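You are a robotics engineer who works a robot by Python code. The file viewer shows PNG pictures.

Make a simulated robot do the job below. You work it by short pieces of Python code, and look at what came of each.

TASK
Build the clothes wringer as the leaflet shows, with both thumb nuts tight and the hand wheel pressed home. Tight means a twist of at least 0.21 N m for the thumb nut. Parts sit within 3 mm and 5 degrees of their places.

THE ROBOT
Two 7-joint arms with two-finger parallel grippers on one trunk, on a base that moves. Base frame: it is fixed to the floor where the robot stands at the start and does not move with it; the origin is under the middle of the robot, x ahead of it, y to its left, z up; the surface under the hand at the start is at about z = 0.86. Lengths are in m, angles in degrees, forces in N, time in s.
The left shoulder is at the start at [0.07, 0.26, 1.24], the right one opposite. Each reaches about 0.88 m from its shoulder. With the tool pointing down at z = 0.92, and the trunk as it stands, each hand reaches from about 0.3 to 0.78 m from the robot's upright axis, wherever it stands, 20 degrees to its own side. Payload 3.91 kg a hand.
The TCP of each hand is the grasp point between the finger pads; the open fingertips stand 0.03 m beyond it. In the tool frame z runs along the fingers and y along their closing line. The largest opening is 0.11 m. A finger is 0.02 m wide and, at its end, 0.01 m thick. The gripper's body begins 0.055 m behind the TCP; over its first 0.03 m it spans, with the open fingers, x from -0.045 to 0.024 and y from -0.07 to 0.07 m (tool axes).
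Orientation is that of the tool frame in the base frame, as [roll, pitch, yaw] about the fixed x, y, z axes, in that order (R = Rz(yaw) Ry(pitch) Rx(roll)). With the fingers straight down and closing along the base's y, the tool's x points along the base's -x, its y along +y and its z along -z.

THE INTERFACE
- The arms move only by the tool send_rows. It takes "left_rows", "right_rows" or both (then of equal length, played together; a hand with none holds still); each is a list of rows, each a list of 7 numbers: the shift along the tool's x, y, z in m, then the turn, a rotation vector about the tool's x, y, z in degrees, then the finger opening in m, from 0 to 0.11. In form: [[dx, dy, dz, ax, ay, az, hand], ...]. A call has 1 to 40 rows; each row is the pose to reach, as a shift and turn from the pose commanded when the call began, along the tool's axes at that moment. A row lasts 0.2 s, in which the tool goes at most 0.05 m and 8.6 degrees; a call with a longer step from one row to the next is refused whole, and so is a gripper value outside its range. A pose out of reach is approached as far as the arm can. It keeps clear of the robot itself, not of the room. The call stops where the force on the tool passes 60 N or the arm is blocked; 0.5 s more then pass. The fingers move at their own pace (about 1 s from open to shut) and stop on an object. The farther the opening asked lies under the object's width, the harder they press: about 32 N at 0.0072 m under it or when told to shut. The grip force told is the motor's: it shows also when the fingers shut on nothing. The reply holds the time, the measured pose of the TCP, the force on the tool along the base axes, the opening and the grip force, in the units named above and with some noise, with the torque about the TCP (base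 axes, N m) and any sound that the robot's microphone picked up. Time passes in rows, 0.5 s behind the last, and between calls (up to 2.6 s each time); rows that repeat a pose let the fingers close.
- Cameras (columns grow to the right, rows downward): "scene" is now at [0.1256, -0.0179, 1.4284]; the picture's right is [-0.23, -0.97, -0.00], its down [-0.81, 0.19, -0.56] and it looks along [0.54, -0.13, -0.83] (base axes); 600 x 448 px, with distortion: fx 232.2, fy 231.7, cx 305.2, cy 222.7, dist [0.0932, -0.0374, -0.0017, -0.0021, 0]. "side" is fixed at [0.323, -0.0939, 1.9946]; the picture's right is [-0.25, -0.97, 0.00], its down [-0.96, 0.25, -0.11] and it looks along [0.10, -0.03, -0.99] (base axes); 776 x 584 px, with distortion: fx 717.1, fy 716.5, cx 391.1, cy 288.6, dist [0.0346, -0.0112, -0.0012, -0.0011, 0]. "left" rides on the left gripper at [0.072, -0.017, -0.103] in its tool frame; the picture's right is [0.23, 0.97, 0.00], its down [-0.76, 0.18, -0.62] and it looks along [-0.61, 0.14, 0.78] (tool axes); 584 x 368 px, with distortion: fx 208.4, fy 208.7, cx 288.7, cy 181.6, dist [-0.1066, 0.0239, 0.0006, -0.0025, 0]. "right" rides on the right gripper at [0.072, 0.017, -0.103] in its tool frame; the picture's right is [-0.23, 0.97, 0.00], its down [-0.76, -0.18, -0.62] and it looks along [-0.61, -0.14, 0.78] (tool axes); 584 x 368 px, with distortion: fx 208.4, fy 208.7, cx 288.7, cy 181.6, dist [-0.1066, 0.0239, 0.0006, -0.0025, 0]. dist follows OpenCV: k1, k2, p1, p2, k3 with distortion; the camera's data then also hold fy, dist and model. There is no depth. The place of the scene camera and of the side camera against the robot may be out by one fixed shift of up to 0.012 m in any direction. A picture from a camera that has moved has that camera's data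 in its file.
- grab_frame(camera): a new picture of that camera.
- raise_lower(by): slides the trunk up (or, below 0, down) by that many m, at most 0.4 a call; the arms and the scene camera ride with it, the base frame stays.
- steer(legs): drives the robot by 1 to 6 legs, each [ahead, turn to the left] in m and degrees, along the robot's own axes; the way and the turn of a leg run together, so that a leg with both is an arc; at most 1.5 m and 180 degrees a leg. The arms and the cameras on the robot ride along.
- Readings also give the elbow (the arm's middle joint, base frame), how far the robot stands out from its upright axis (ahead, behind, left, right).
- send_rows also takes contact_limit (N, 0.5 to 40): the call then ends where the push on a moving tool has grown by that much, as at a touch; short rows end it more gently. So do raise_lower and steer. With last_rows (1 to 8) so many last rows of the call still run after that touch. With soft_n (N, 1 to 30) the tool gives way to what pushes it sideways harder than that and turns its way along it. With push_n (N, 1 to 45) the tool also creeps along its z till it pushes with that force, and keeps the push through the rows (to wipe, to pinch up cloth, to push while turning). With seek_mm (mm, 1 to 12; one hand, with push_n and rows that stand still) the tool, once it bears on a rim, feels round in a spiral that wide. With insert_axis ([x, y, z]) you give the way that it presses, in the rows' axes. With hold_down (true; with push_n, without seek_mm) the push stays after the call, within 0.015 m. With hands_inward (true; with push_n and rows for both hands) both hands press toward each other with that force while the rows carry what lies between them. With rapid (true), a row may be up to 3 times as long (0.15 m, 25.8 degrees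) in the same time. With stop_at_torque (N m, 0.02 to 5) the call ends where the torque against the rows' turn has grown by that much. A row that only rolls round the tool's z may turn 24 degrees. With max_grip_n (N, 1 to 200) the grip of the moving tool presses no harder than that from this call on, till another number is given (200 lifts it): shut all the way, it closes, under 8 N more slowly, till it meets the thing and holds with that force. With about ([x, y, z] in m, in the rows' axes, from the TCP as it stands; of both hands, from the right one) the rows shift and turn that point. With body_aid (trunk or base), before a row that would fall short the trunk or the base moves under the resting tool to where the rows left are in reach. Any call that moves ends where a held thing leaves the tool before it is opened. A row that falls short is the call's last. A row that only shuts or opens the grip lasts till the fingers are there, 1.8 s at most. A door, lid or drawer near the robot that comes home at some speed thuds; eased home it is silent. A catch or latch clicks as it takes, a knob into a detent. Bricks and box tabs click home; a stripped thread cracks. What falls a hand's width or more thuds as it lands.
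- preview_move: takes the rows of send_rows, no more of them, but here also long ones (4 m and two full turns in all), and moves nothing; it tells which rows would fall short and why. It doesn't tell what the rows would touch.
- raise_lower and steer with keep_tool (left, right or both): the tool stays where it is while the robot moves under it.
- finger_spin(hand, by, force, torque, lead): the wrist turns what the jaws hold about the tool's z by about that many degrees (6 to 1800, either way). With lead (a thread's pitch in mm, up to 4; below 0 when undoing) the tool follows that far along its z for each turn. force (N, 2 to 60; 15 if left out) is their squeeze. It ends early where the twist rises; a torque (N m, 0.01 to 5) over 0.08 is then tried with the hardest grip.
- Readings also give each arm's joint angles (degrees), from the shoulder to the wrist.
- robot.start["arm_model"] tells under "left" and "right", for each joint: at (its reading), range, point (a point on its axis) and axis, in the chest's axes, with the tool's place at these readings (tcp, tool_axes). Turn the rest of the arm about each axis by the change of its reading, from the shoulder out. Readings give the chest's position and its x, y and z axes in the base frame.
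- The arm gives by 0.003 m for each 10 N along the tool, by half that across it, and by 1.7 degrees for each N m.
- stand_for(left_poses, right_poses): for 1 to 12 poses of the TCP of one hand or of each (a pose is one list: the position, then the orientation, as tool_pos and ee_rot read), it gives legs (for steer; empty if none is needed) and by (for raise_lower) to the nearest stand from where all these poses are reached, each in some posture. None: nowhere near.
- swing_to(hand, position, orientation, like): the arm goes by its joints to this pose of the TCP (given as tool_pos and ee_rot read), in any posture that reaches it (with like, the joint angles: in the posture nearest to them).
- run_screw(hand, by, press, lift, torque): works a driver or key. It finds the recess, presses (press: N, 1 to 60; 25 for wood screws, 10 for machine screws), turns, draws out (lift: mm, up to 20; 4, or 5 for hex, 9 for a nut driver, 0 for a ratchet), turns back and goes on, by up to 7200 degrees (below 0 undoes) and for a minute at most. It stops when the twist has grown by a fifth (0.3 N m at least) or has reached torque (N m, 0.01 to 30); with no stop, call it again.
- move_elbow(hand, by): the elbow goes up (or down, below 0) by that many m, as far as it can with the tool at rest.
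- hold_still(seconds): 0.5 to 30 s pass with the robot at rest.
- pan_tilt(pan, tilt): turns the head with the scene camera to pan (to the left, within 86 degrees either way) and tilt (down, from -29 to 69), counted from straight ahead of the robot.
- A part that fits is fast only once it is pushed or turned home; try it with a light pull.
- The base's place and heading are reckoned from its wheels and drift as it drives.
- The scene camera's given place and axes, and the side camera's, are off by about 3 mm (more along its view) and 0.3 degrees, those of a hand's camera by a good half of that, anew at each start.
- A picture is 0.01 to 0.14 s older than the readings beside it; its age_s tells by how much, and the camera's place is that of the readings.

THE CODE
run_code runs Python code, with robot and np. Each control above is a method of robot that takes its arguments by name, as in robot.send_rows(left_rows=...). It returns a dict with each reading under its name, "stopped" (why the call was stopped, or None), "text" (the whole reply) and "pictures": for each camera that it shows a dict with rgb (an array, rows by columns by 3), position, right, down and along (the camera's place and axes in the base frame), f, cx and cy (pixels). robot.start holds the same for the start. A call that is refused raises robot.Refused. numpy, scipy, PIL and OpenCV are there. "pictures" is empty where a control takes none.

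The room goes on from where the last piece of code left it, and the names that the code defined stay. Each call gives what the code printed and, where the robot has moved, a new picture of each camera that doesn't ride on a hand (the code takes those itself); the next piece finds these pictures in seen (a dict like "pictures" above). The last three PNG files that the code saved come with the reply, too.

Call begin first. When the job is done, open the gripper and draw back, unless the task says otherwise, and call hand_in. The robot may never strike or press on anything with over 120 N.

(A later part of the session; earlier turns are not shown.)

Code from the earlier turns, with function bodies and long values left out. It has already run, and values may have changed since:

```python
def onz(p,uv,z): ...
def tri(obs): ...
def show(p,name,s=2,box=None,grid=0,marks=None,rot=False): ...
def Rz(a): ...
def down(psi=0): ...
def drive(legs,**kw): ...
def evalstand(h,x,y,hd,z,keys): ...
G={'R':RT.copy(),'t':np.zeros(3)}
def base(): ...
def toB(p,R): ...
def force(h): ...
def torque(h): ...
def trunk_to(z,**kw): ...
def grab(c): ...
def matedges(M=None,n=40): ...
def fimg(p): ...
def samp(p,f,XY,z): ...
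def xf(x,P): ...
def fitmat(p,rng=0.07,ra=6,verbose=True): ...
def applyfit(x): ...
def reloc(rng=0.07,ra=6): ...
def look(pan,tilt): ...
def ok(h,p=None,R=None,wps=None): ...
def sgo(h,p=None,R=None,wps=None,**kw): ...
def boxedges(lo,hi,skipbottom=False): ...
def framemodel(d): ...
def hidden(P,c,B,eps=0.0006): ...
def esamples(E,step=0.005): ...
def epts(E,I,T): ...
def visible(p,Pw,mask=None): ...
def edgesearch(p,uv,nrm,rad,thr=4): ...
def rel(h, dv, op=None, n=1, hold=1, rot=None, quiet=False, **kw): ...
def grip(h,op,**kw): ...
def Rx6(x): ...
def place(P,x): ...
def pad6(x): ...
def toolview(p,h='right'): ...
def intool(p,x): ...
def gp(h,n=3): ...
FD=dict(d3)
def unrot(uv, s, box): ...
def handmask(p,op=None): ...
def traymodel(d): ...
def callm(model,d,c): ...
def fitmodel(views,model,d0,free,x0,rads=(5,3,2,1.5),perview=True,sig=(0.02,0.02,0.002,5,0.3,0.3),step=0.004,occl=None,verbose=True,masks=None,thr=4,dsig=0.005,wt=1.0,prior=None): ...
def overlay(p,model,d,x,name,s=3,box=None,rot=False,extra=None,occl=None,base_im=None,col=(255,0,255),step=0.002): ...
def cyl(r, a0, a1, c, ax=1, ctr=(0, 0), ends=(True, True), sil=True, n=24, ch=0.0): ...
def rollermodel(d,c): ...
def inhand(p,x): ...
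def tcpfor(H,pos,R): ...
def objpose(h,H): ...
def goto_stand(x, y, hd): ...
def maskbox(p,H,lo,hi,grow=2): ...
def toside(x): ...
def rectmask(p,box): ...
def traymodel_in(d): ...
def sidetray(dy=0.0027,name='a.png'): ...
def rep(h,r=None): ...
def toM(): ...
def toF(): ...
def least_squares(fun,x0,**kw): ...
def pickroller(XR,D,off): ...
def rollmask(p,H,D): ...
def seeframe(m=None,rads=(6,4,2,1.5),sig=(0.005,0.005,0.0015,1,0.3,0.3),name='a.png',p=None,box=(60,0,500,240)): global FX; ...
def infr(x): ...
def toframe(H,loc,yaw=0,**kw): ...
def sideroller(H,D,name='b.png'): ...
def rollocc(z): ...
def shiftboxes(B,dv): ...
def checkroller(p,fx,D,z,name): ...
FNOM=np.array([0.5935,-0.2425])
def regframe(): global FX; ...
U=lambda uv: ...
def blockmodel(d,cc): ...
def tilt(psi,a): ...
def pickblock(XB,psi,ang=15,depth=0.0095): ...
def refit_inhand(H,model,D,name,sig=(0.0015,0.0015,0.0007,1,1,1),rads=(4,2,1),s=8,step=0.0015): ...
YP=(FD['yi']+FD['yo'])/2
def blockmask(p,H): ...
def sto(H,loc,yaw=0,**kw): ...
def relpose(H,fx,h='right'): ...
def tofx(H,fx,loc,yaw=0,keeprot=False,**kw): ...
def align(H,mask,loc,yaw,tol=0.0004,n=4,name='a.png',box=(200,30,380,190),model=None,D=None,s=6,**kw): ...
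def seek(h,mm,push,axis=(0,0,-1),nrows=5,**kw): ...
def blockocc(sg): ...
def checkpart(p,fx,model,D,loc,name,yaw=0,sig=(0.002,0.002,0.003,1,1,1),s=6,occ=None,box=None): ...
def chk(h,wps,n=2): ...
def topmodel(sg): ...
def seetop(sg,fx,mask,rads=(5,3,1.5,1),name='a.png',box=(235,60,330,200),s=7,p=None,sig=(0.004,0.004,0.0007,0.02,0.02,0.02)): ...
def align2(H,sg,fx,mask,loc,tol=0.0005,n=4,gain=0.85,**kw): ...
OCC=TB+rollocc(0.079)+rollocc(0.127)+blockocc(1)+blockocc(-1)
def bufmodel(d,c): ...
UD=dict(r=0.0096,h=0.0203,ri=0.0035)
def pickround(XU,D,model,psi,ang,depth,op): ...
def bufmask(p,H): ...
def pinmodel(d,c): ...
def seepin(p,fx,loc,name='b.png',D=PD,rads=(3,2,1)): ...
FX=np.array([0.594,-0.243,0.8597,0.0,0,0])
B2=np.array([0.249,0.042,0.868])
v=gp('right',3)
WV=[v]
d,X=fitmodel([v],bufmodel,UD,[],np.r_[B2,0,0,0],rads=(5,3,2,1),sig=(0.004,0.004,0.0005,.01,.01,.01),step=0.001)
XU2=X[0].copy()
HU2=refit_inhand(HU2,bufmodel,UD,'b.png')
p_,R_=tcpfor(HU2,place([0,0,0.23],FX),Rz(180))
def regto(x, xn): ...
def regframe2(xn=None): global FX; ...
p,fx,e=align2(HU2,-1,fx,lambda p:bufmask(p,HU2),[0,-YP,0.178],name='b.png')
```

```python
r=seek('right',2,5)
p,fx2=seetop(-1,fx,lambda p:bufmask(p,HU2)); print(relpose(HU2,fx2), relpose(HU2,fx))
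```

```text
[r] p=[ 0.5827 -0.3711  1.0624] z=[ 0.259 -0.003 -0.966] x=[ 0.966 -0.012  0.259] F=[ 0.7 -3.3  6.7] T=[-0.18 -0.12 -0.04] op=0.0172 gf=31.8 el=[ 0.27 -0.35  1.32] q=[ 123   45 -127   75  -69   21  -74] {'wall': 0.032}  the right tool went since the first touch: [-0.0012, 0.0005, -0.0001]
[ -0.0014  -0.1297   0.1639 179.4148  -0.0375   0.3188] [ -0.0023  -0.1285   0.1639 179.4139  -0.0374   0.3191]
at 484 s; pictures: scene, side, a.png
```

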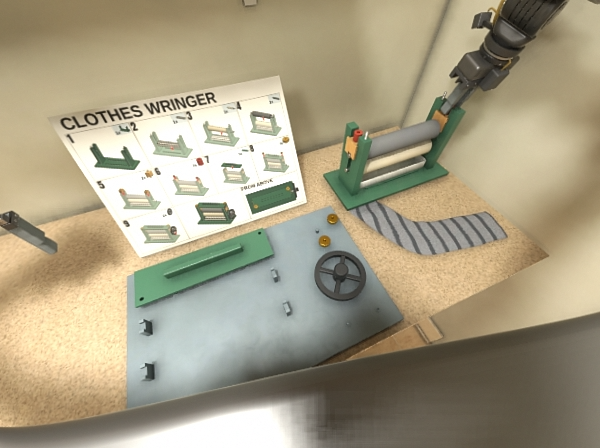

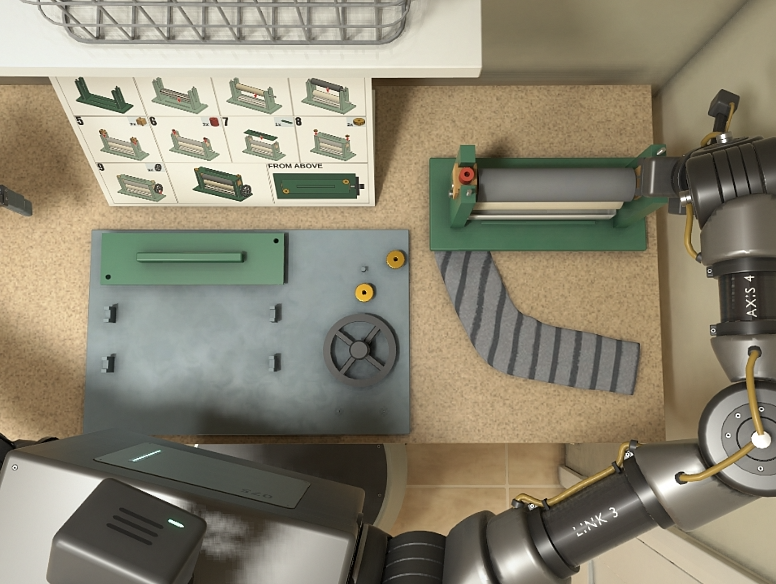

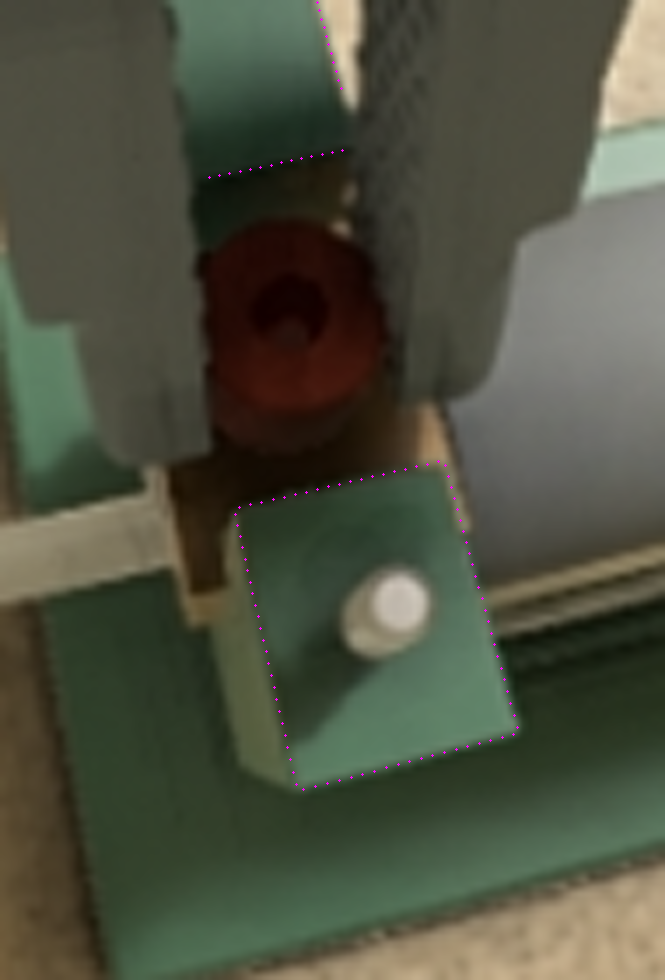

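```python
grip('right',0.034)
r=rel('right',[0,0,0.035],n=4,hold=2,contact_limit=5)
SV=[gp('right',4)]
r=rel('right',[0,0.0,0.025],n=2,hold=1)
for pos,R in [([0.585,-0.31,1.12],tilt(180,15)),([0.55,-0.24,1.12],tilt(180,15)),([0.55,-0.16,1.11],tilt(180,15)),([0.52,-0.12,1.11],tilt(180,15))]:
    r=sgo('right',pos,R,op=0.07,hold=3); SV.append(gp('right',4))
show(SV[0],'a.png',6,box=(220,60,350,200),rot=True)
show(SV[2],'b.png',3,box=(60,0,500,240),rot=True)
show(SV[4],'c.png',3,box=(60,0,500,240),rot=True)
```

```text
[r] p=[ 0.5843 -0.3709  1.0617] z=[ 0.26  -0.003 -0.965] x=[ 0.965 -0.01   0.261] F=[ 1.3 -0.5  0.4] T=[0.04 0.02 0.01] op=0.0341 gf=0.0 el=[ 0.27 -0.35  1.32] q=[ 123   45 -127   75  -69   21  -74] {'wall': 0.032}  
[r] p=[ 0.5835 -0.3701  1.0937] z=[ 0.255 -0.    -0.967] x=[ 0.967 -0.007  0.255] F=[ 1.2 -0.4  0.7] T=[0.   0.02 0.03] op=0.0341 gf=0.1 el=[ 0.27 -0.34  1.34] q=[ 126   44 -127   72  -72   24  -76] {'wall': 0.032}  
[r] p=[ 0.5815 -0.3715  1.1195] z=[ 0.257  0.    -0.966] x=[ 0.966 -0.005  0.257] F=[-0.2  0.  -0.5] T=[-0.    0.01 -0.01] op=0.0341 gf=0.0 el=[ 0.28 -0.33  1.35] q=[ 128   42 -127   70  -74   27  -78] {'wall': 0.032}  
[r] p=[ 0.5845 -0.3096  1.1209] z=[ 0.257 -0.    -0.966] x=[ 0.966 -0.007  0.257] F=[-0.7 -0.1 -0.6] T=[-0.02 -0.01 -0.02] op=0.07 gf=0.0 el=[ 0.28 -0.33  1.35] q=[ 128   41 -122   80  -75   23  -66]   
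[r] p=[ 0.5506 -0.2408  1.12  ] z=[ 0.255  0.003 -0.967] x=[0.967 0.003 0.255] F=[-0.6  0.7 -0.3] T=[ 0.01 -0.03 -0.05] op=0.07 gf=0.1 el=[ 0.26 -0.33  1.37] q=[ 133   43 -121  100  -72   20  -49]   
[r] p=[ 0.5486 -0.1592  1.1092] z=[ 0.266 -0.    -0.964] x=[0.964 0.005 0.266] F=[-0.4  0.3 -0.8] T=[-0.01 -0.01  0.02] op=0.07 gf=0.1 el=[ 0.29 -0.3   1.38] q=[ 130   37 -115  109  -71   17  -33]   
[r] p=[ 0.5214 -0.1218  1.1115] z=[ 0.257 -0.001 -0.966] x=[ 0.966 -0.005  0.257] F=[-0.3  0.4  0.3] T=[-0.01 -0.   -0.02] op=0.07 gf=0.0 el=[ 0.29 -0.29  1.39] q=[ 132   36 -113  117  -70   17  -23]
at 493 s; pictures: scene, side, a.png, b.png, c.png
```

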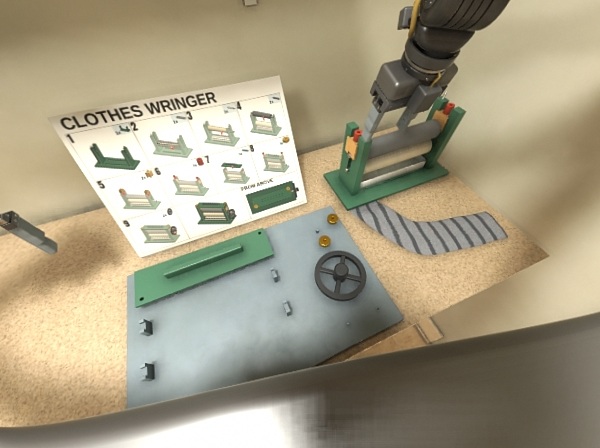

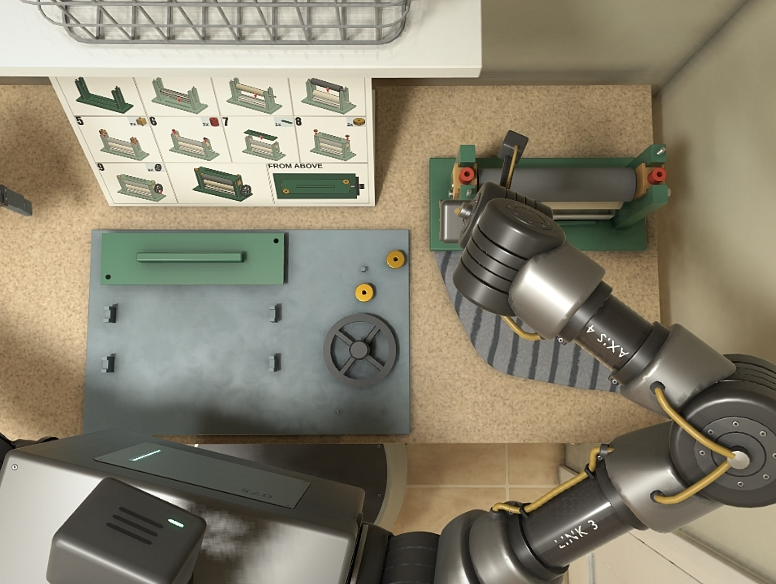

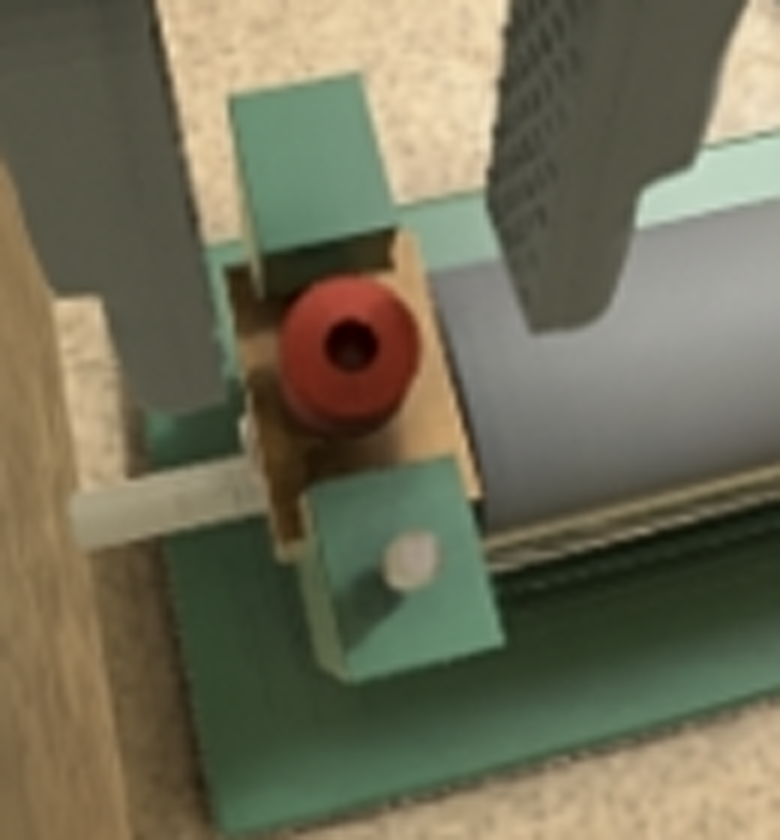

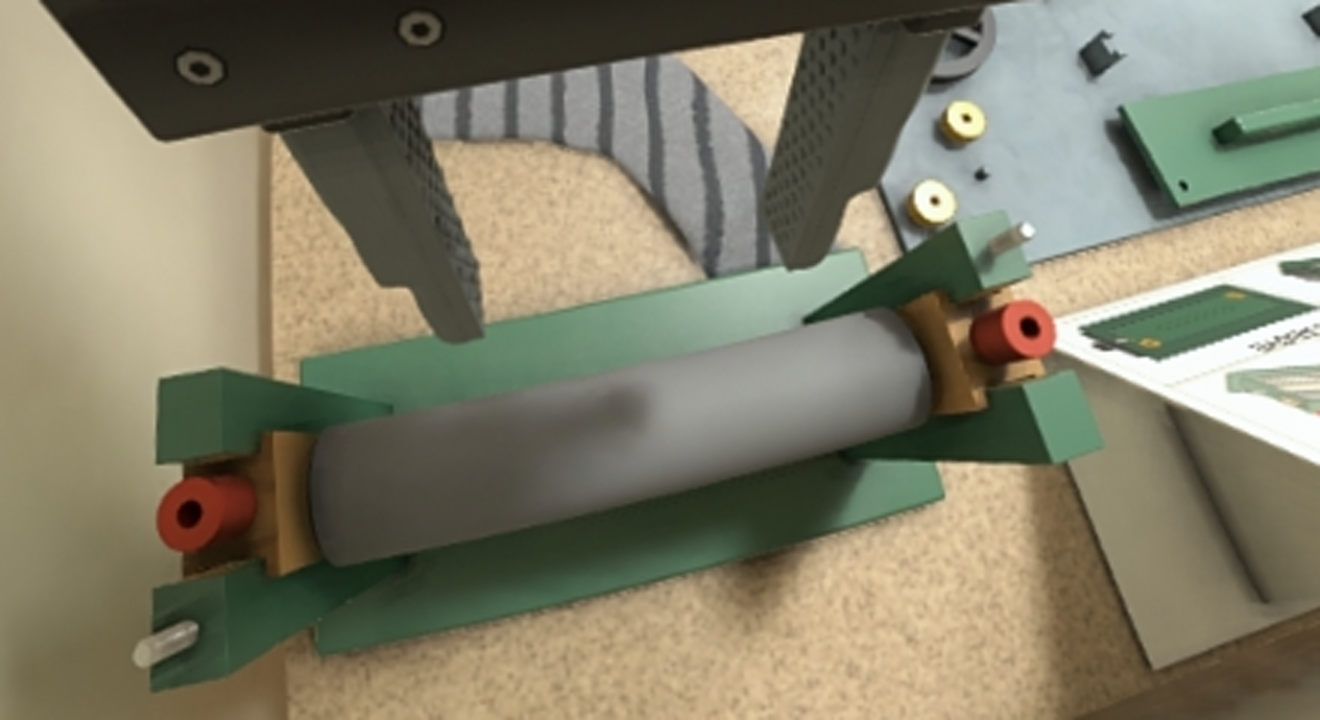

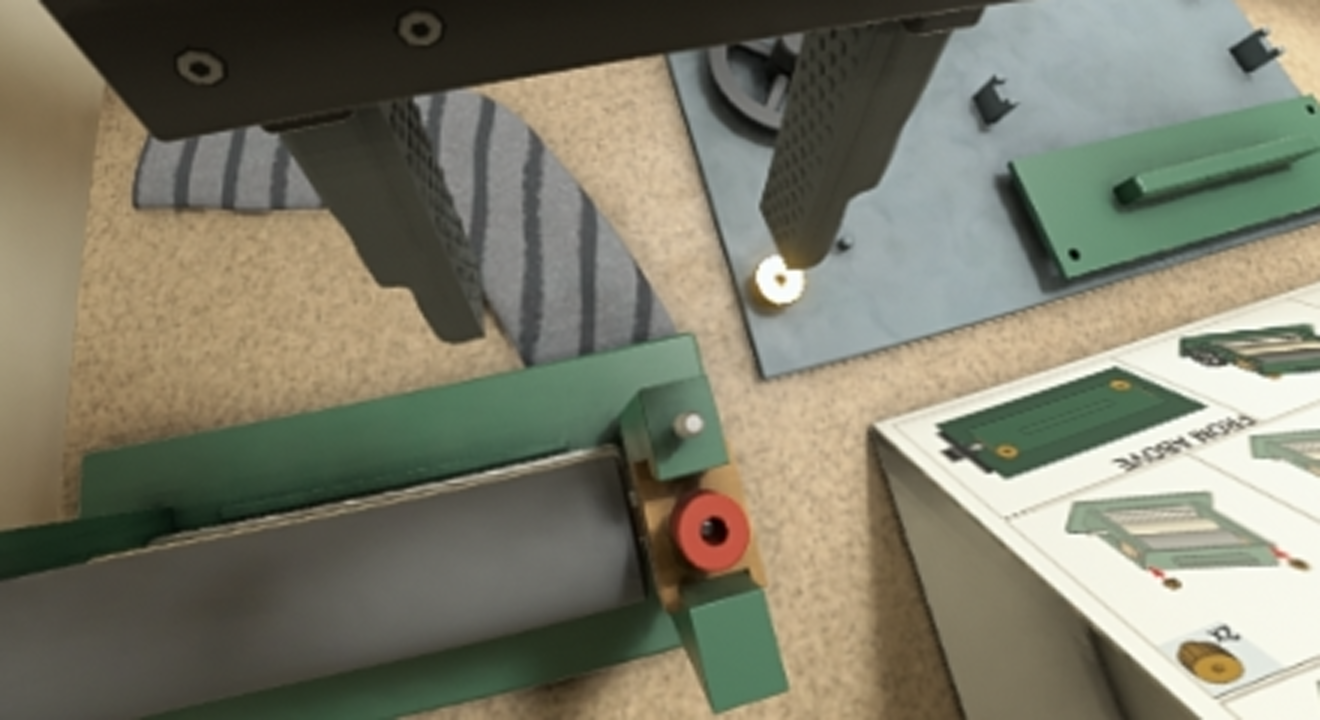

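```python
def studmodel(d,c):
    E,B=framemodel(d); E=list(E); B=list(B)
    for sg in (1,-1):
        E+=cyl(d['sr'],d['H'],d['H']+d['sh'],c,ax=2,ctr=(-sg*d['sx'],sg*d['sy']),ends=(False,True),n=12)
        E+=cyl(d['ur'],d['uz']-0.02,d['uz'],c,ax=2,ctr=(d['ux%d'%sg],sg*d['uy%d'%sg]),ends=(False,True),sil=False,n=24)
    return E,B
SD=dict(FD); SD.update(sr=0.003,sy=YP,sh=0.019,ur=0.0096,uz=0.185); SD.update({'ux1':0,'ux-1':0,'uy1':YP,'uy-1':YP})
SD,XV=fitmodel(SV,studmodel,SD,['sx','sy','sh','sr','uz','ur','ux1','ux-1','uy1','uy-1'],FX,rads=(4,2.5,1.5,1),sig=(0.004,0.004,0.0015,0.7,0.3,0.3),occl=OCC,step=0.002)
overlay(SV[2],studmodel,SD,XV[2],'a.png',3,box=(60,0,500,240),rot=True,occl=OCC)
overlay(SV[1],studmodel,SD,XV[1],'b.png',3,box=(60,0,500,240),rot=True,occl=OCC)
```

```text
{'sx': 28.5, 'sy': 130.1, 'sh': 18.4, 'sr': 2.9, 'uz': 185.6, 'ur': 9.6, 'ux1': -0.2, 'ux-1': -1.1, 'uy1': 130.5, 'uy-1': 129.5} n [820, 742, 962, 840, 549] mad 0.16 
[[ 0.5931 -0.2409  0.8596 -0.1185  0.0897  0.2063]
 [ 0.5913 -0.2421  0.8599 -0.1867  0.1813  0.2176]
 [ 0.5929 -0.2421  0.8601 -0.0632  0.2658  0.2813]
 [ 0.5932 -0.2416  0.8596  0.0187  0.2404  0.2279]
 [ 0.5938 -0.2422  0.8599 -0.1038  0.223   0.2734]]
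at 493 s; pictures: a.png, b.png
```

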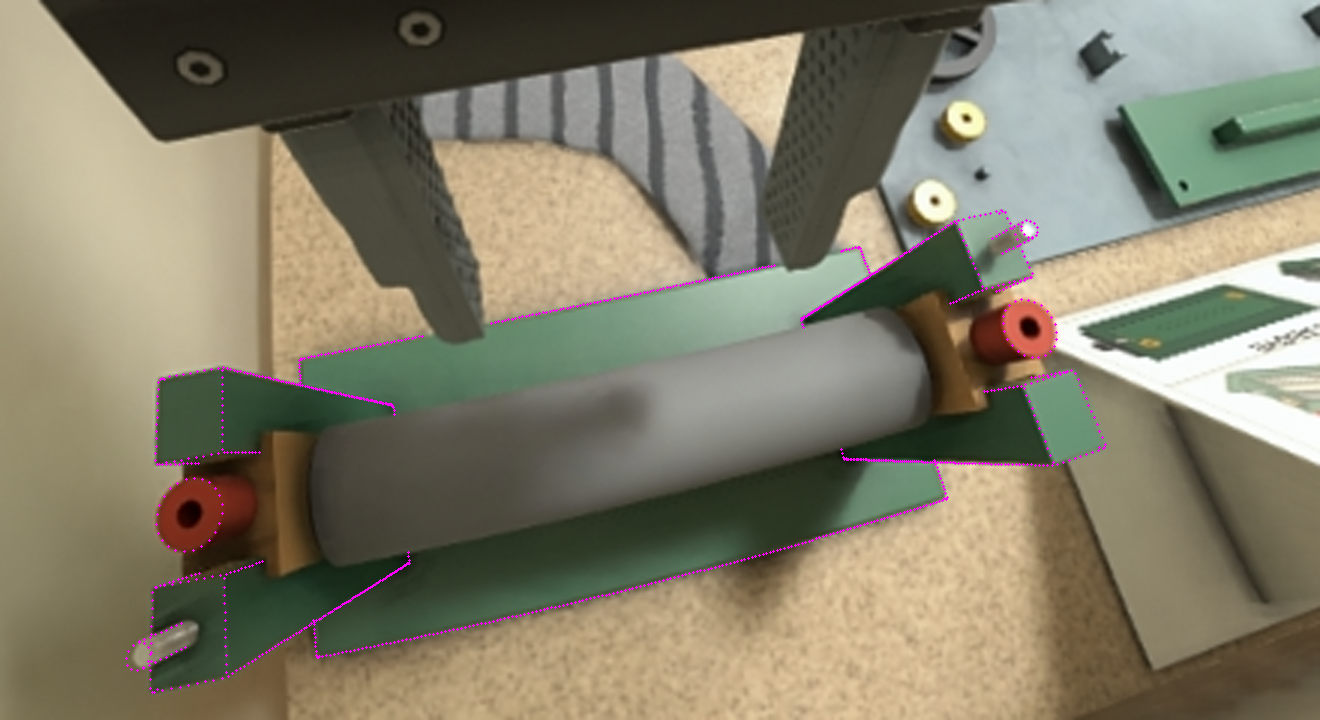

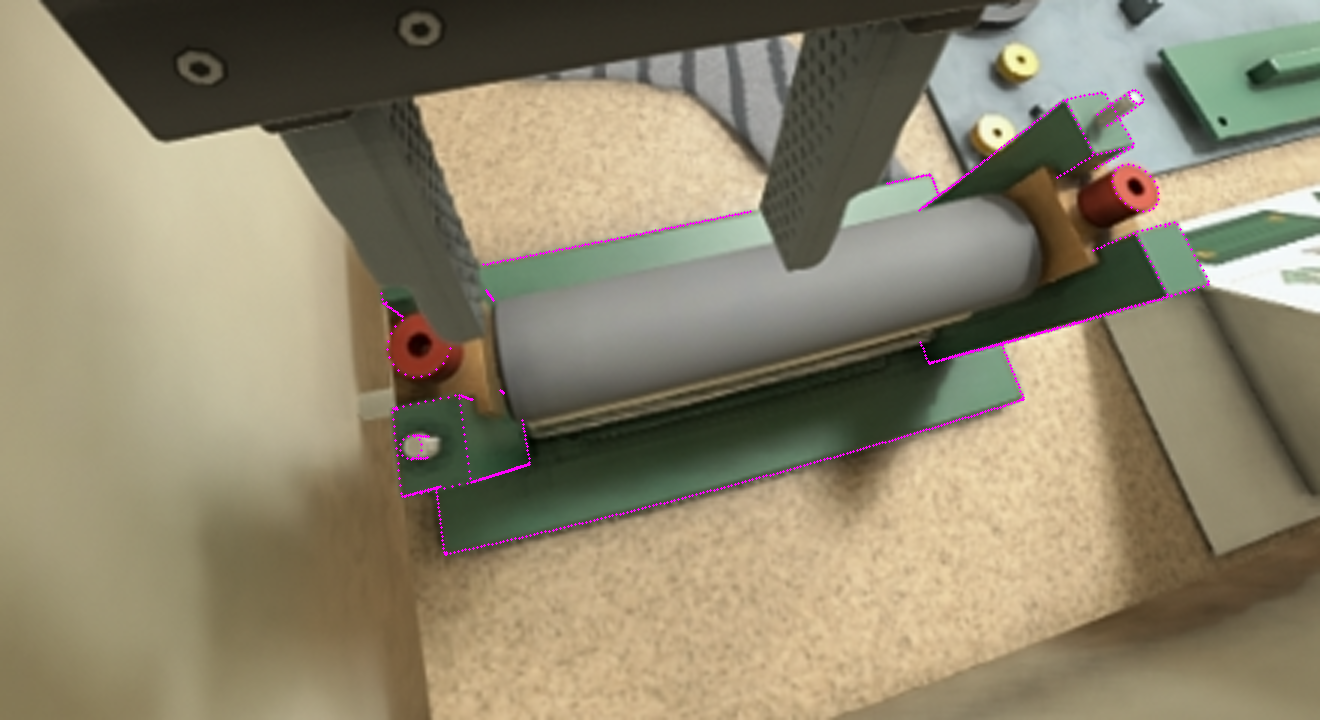

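```python
r=sgo('right',wps=[([0.47,-0.08,1.11],tilt(140,8)),([0.45,-0.04,1.06],down(90))],op=0.045)
toM()
rep('right'); rep('left')
PC=np.array([0.503,0.297,0.887])
ks={}
for psi in (90,):
    R=down(psi); ks['pick']=(PC+[0,0,0.033],R); ks['up']=(PC+[0,0,0.15],R); ks['look']=(PC+[-0.02,0.05,0.17],R)
evalstand('right',*base(),1.18,ks)
```

```text
[r] p=[ 0.4512 -0.037   1.0593] z=[-0.002 -0.002 -1.   ] x=[ 0.002 -1.     0.002] F=[-0.6  0.  -0.3] T=[ 0.01 -0.02 -0.01] op=0.0451 gf=0.1 el=[ 0.34 -0.24  1.39] q=[ 127   26 -110  127  -68   25   86]   
legs [[-0.167 18.109]]
base [-0.076   0.2425  5.1906] None []
mat fit [ 6.  -2.5] 0.42 n [40, 10, 34, 40] res [0.2, 1.2, 1.4, 0.9]
base now [-0.0774  0.2438  4.7676]
[r] p=[0.3514 0.1055 1.0596] z=[ 0.001 -0.003 -1.   ] x=[ 0.32  -0.947  0.003] F=[ 0.9 -0.6 -1.1] T=[0.04 0.01 0.  ] op=0.0451 gf=0.0 el=[ 0.31 -0.13  1.39] q=[ 127   26 -110  127  -68   25   86]   
[l] p=[0.2578 0.6915 1.0398] z=[-0.001  0.003 -1.   ] x=[0.908 0.419 0.   ] F=[-0.1  0.3 -0.9] T=[-0.    0.01 -0.01] op=0.11 gf=0.1 el=[0.07 0.84 1.33] q=[ 146   62 -135  132  -80   21   -9]   
stand right -0.07736042857949905 0.24376909896522053 4.767616069801123 1.18
   pick [ 104.   -9. -121.   66.  -65.   26.   82.] m 14 el [0.37 0.11 1.26] wall 0.413 0.413 shelf 0.189 0.182
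   up [ 118.  -10. -123.   67.  -65.   40.   82.] m 13 el [0.34 0.11 1.34] wall 0.413 0.413 shelf 0.118 0.103
   look [ 122.  -17. -126.   62.  -61.   48.   87.] m 6 el [0.31 0.15 1.35] wall 0.413 0.413 shelf 0.13 0.114
at 500 s; pictures: scene, side
```

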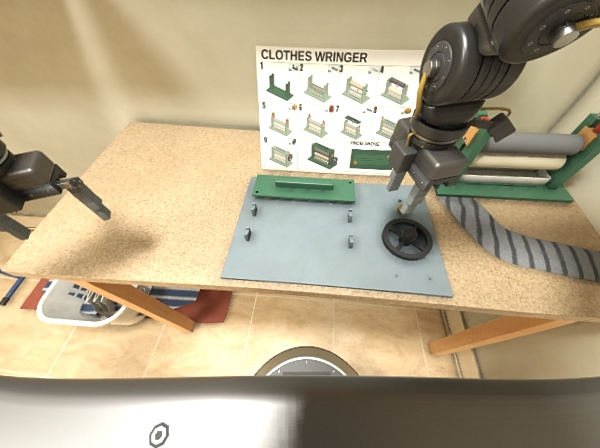

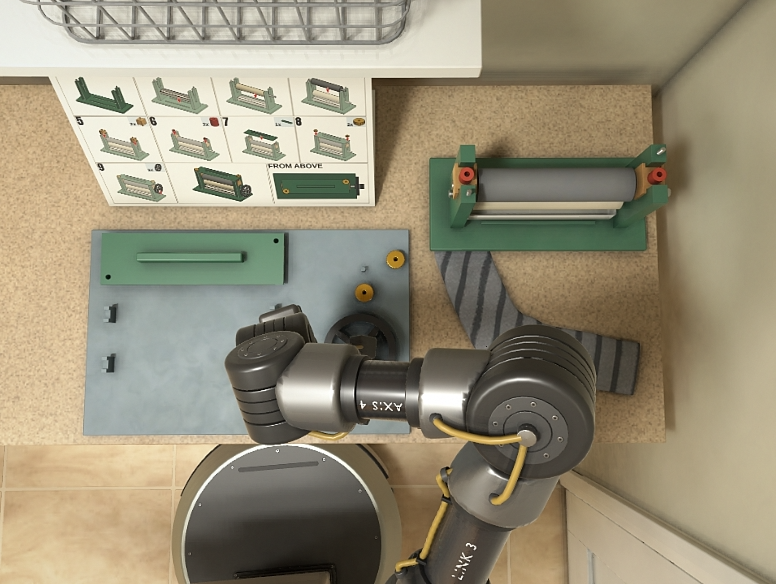

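```python
PV=[]
for pos,R in [([0.42,0.24,1.02],down(90)),([0.50,0.297,1.02],down(90)),([0.503,0.297,0.965],down(90))]:
    r=sgo('right',pos,R,op=0.06,hold=3); PV.append(gp('right',4))
for i,n in enumerate('abc'): show(PV[i],n+'.png',2,grid=20)
```

```text
[r] p=[0.4159 0.2402 1.0194] z=[ 0.     0.003 -1.   ] x=[-0.001 -1.    -0.003] F=[-0.3  0.4 -0.4] T=[0.01 0.01 0.01] op=0.0602 gf=0.1 el=[0.35 0.02 1.35] q=[ 118    5 -111   99  -68   25   98]   
[r] p=[0.5035 0.2966 1.022 ] z=[ 0.     0.002 -1.   ] x=[-0.001 -1.    -0.002] F=[ 0.1 -0.4 -0.3] T=[-0.    0.01  0.01] op=0.0602 gf=0.1 el=[0.34 0.11 1.33] q=[ 115  -10 -120   65  -69   37   79]   
[r] p=[0.5014 0.2982 0.9652] z=[ 0.    -0.007 -1.   ] x=[ 0.001 -1.     0.007] F=[-0.5  0.7 -0.6] T=[-0.03 -0.03  0.02] op=0.0602 gf=0.1 el=[0.36 0.11 1.29] q=[ 110  -10 -122   66  -64   32   82]
at 505 s; pictures: scene, side, a.png, b.png, c.png
```

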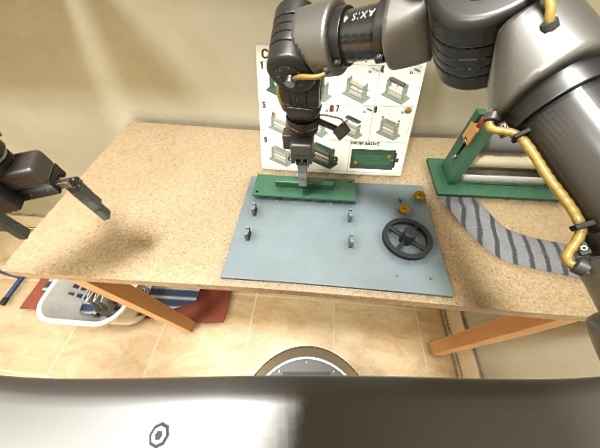

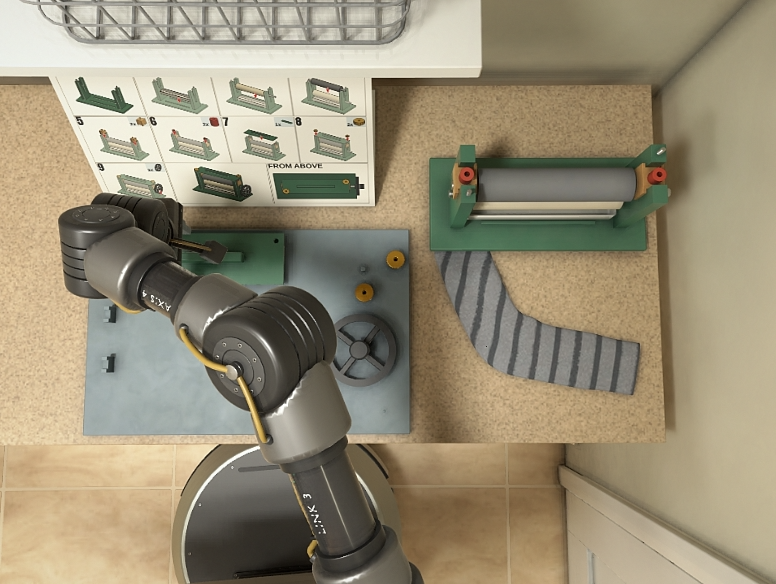

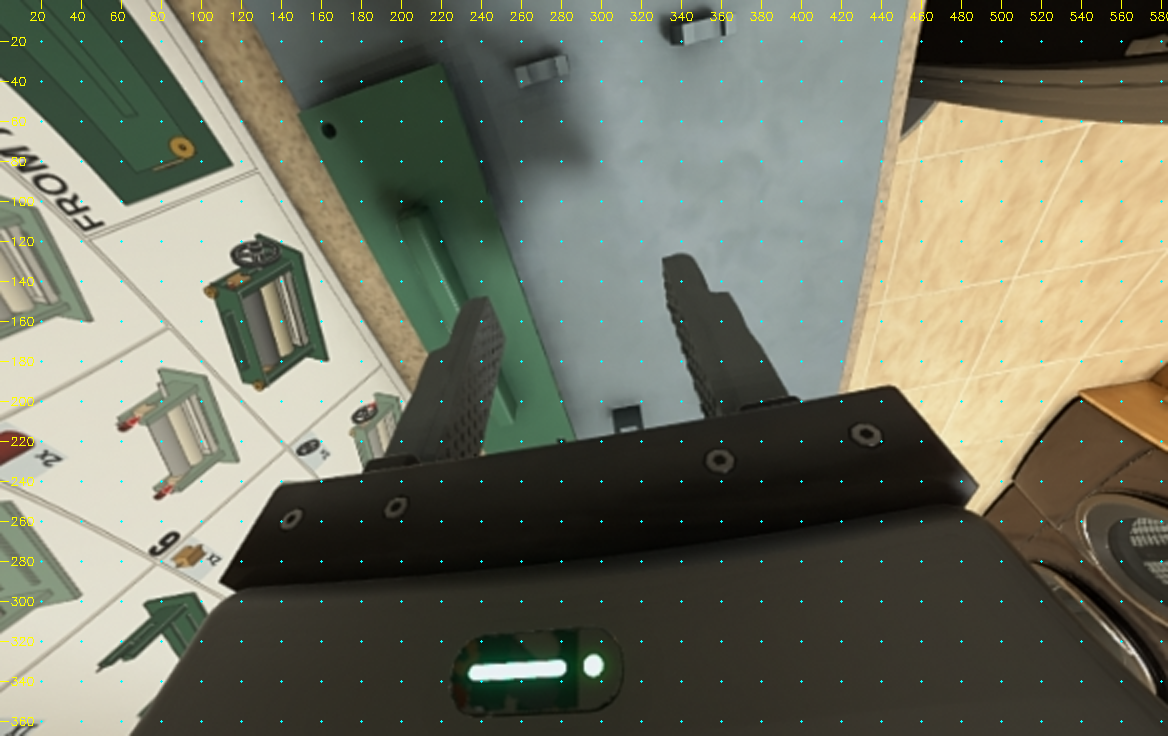

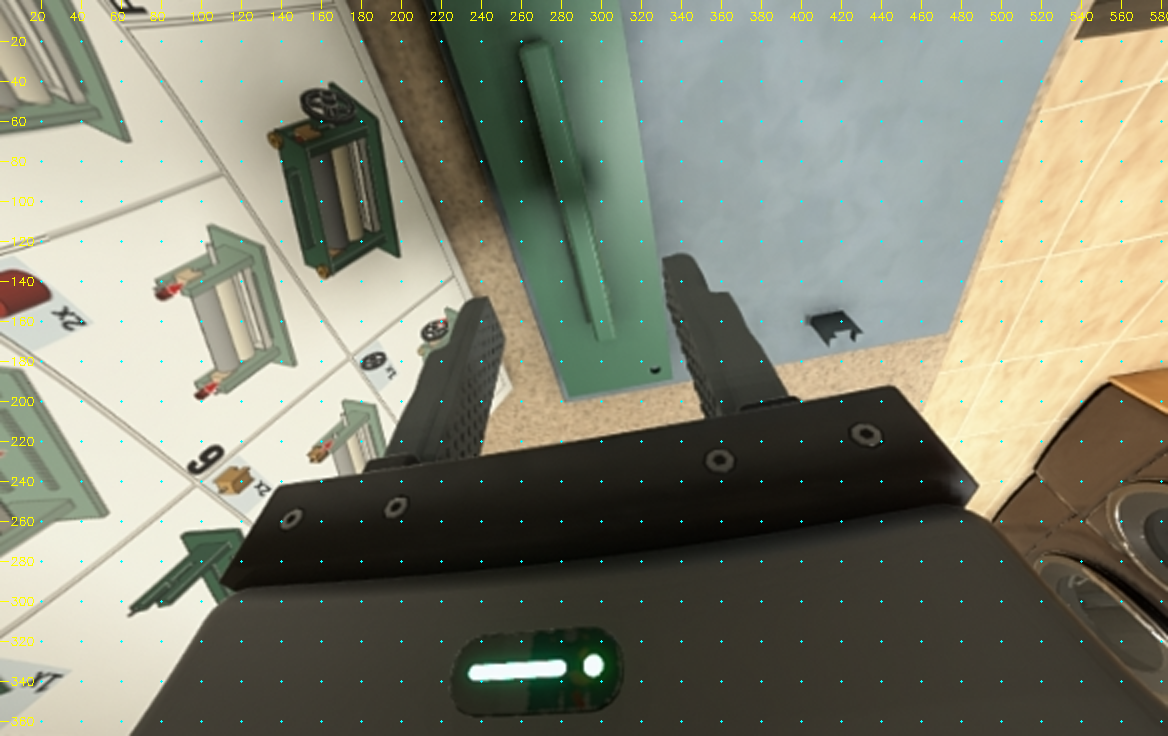

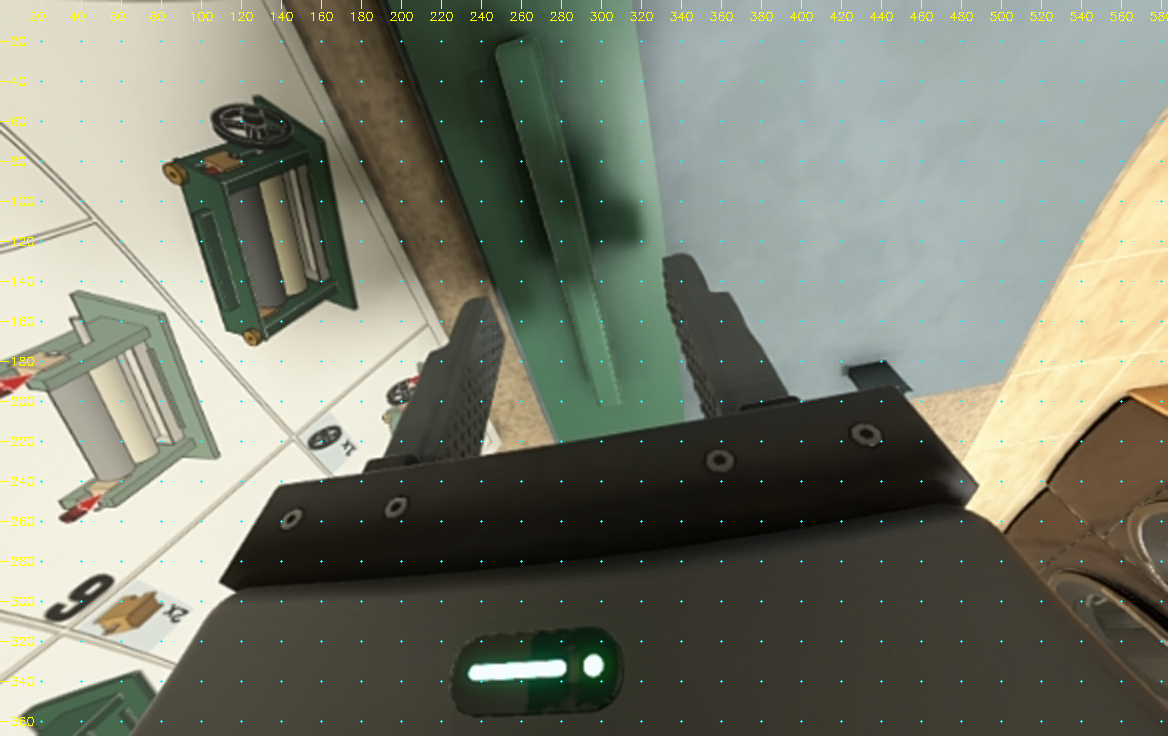

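```python
def platemodel(d,c):
    lo,hi=[-d['a'],-d['b'],0],[d['a'],d['b'],d['t']]; l2,h2=[-d['ra'],-d['rb'],d['t']],[d['ra'],d['rb'],d['t']+d['rh']]
    E=boxedges(lo,hi)+boxedges(l2,h2)
    for sg in (1,-1): E+=cyl(d['hr'],0,d['t'],c,ax=2,ctr=(-sg*d['hx'],sg*d['hy']),ends=(False,True),sil=False,n=12)
    return E,[(lo,hi),(l2,h2)]
PL=dict(a=0.04,b=0.139,t=0.008,ra=0.006,rb=0.08,rh=0.018,hr=0.004,hx=0.0283,hy=0.1297)
print(onz(PV[0],np.array([[163.5,64.5]]),0.887),onz(PV[1],np.array([[327,184.5]]),0.887))
print(tri([(PV[0],np.array([[280,220]])),(PV[1],np.array([[327,184.5]]))]))
print(tri([(PV[1],np.array([[303,168]])),(PV[2],np.array([[304.5,201.5]])),(PV[0],np.array([[253,211]]))]))
print(tri([(PV[1],np.array([[266,21]])),(PV[2],np.array([[256,21]])),(PV[0],np.array([[206,107]]))]))
XP=np.array([0.503,0.297,0.878,0,0,0])
ims=[overlay(PV[i],platemodel,PL,XP,'abc'[i]+'.png',4,box=(130,0,360,230)) for i in range(3)]
```

```text
[[0.5321 0.1675 0.887 ]] [[0.4757 0.4248 0.887 ]]
(array([0.4753, 0.4266, 0.8858]), [array([[-0.2, -0.3]]), array([[0.3, 0.4]])])
(array([0.5027, 0.3747, 0.9078]), [array([[0.6, 0.9]]), array([[-0.1, -1.3]]), array([[-0.5,  0.2]])])
(array([0.5046, 0.2167, 0.898 ]), [array([[1.1, 1.6]]), array([[0.9, 0.1]]), array([[-1.7, -1.1]])])
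at 505 s; pictures: a.png, b.png, c.png
```

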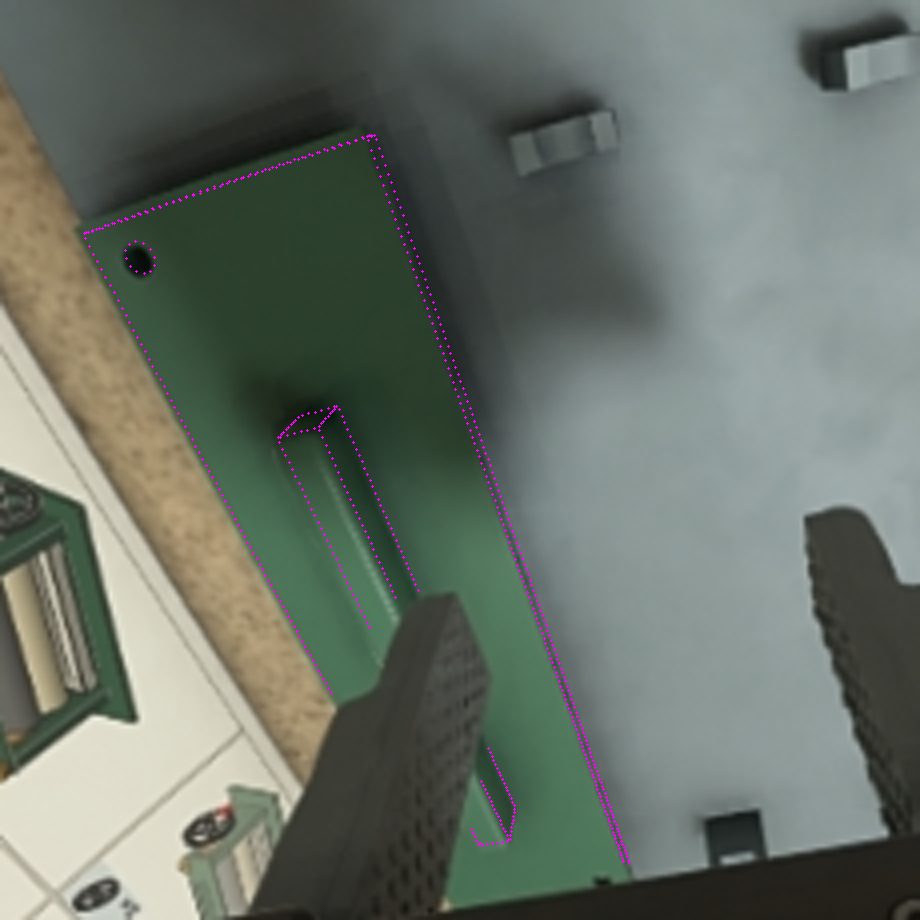

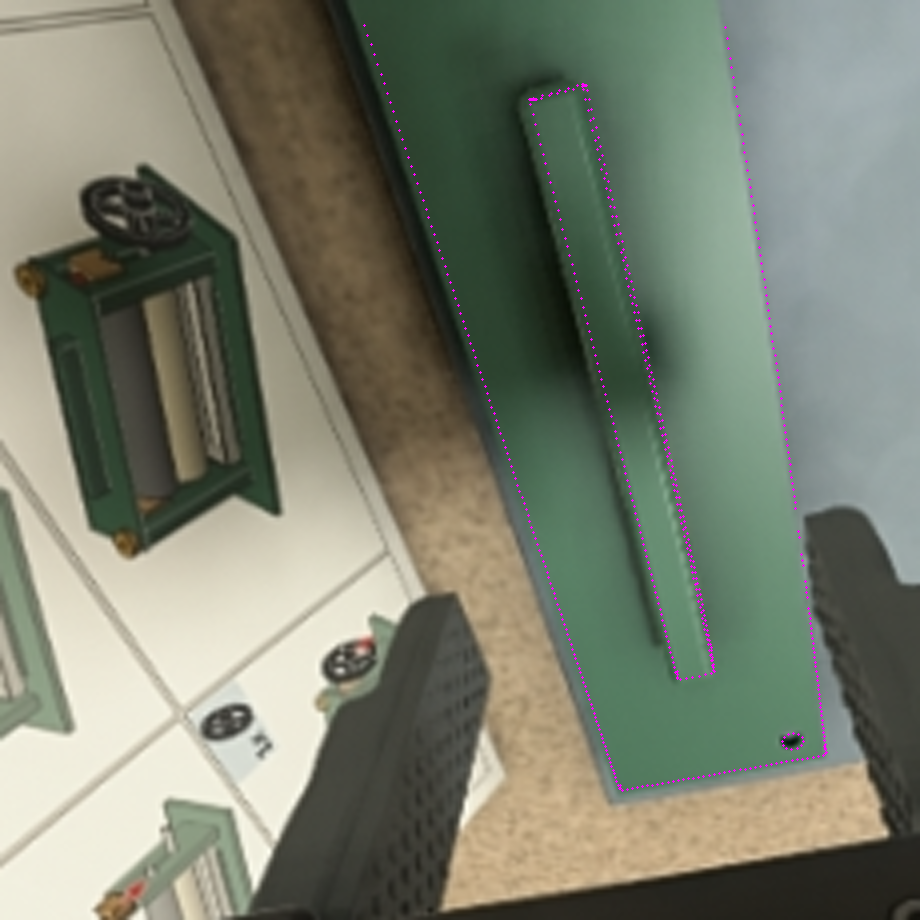

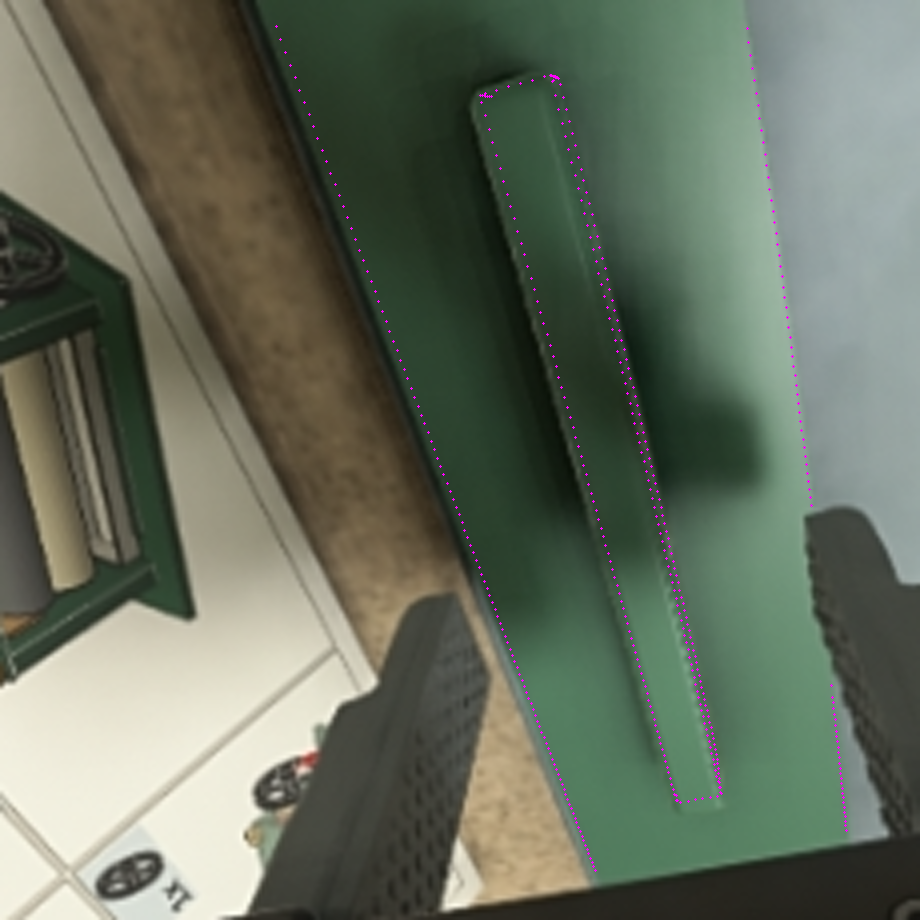

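```python
PL['b']=0.141; PL['rh']=0.02
PL2,XPs=fitmodel(PV,platemodel,PL,['a','b','ra','rb','rh','hr','hx','hy'],XP+[0.001,0,0,0,0,0],rads=(3,2,1.5,1),sig=(0.003,0.003,0.001,0.5,0.2,0.2),step=0.002,thr=2.5)
ims=[overlay(PV[i],platemodel,PL2,XPs[i],'abc'[i]+'.png',4,box=(130,0,360,230),step=0.004) for i in range(3)]
```

```text
{'a': 40.6, 'b': 141.9, 'ra': 6.8, 'rb': 79.5, 'rh': 21.3, 'hr': 3.7, 'hx': 28.4, 'hy': 129.4} n [520, 433, 368] mad 0.15 
[[ 0.504   0.2974  0.8777  0.144   0.0152  0.0739]
 [ 0.5043  0.297   0.8775  0.1106 -0.0557  0.0889]
 [ 0.5034  0.2958  0.8792  0.2463 -0.0628  0.0505]]
at 505 s; pictures: a.png, b.png, c.png
```

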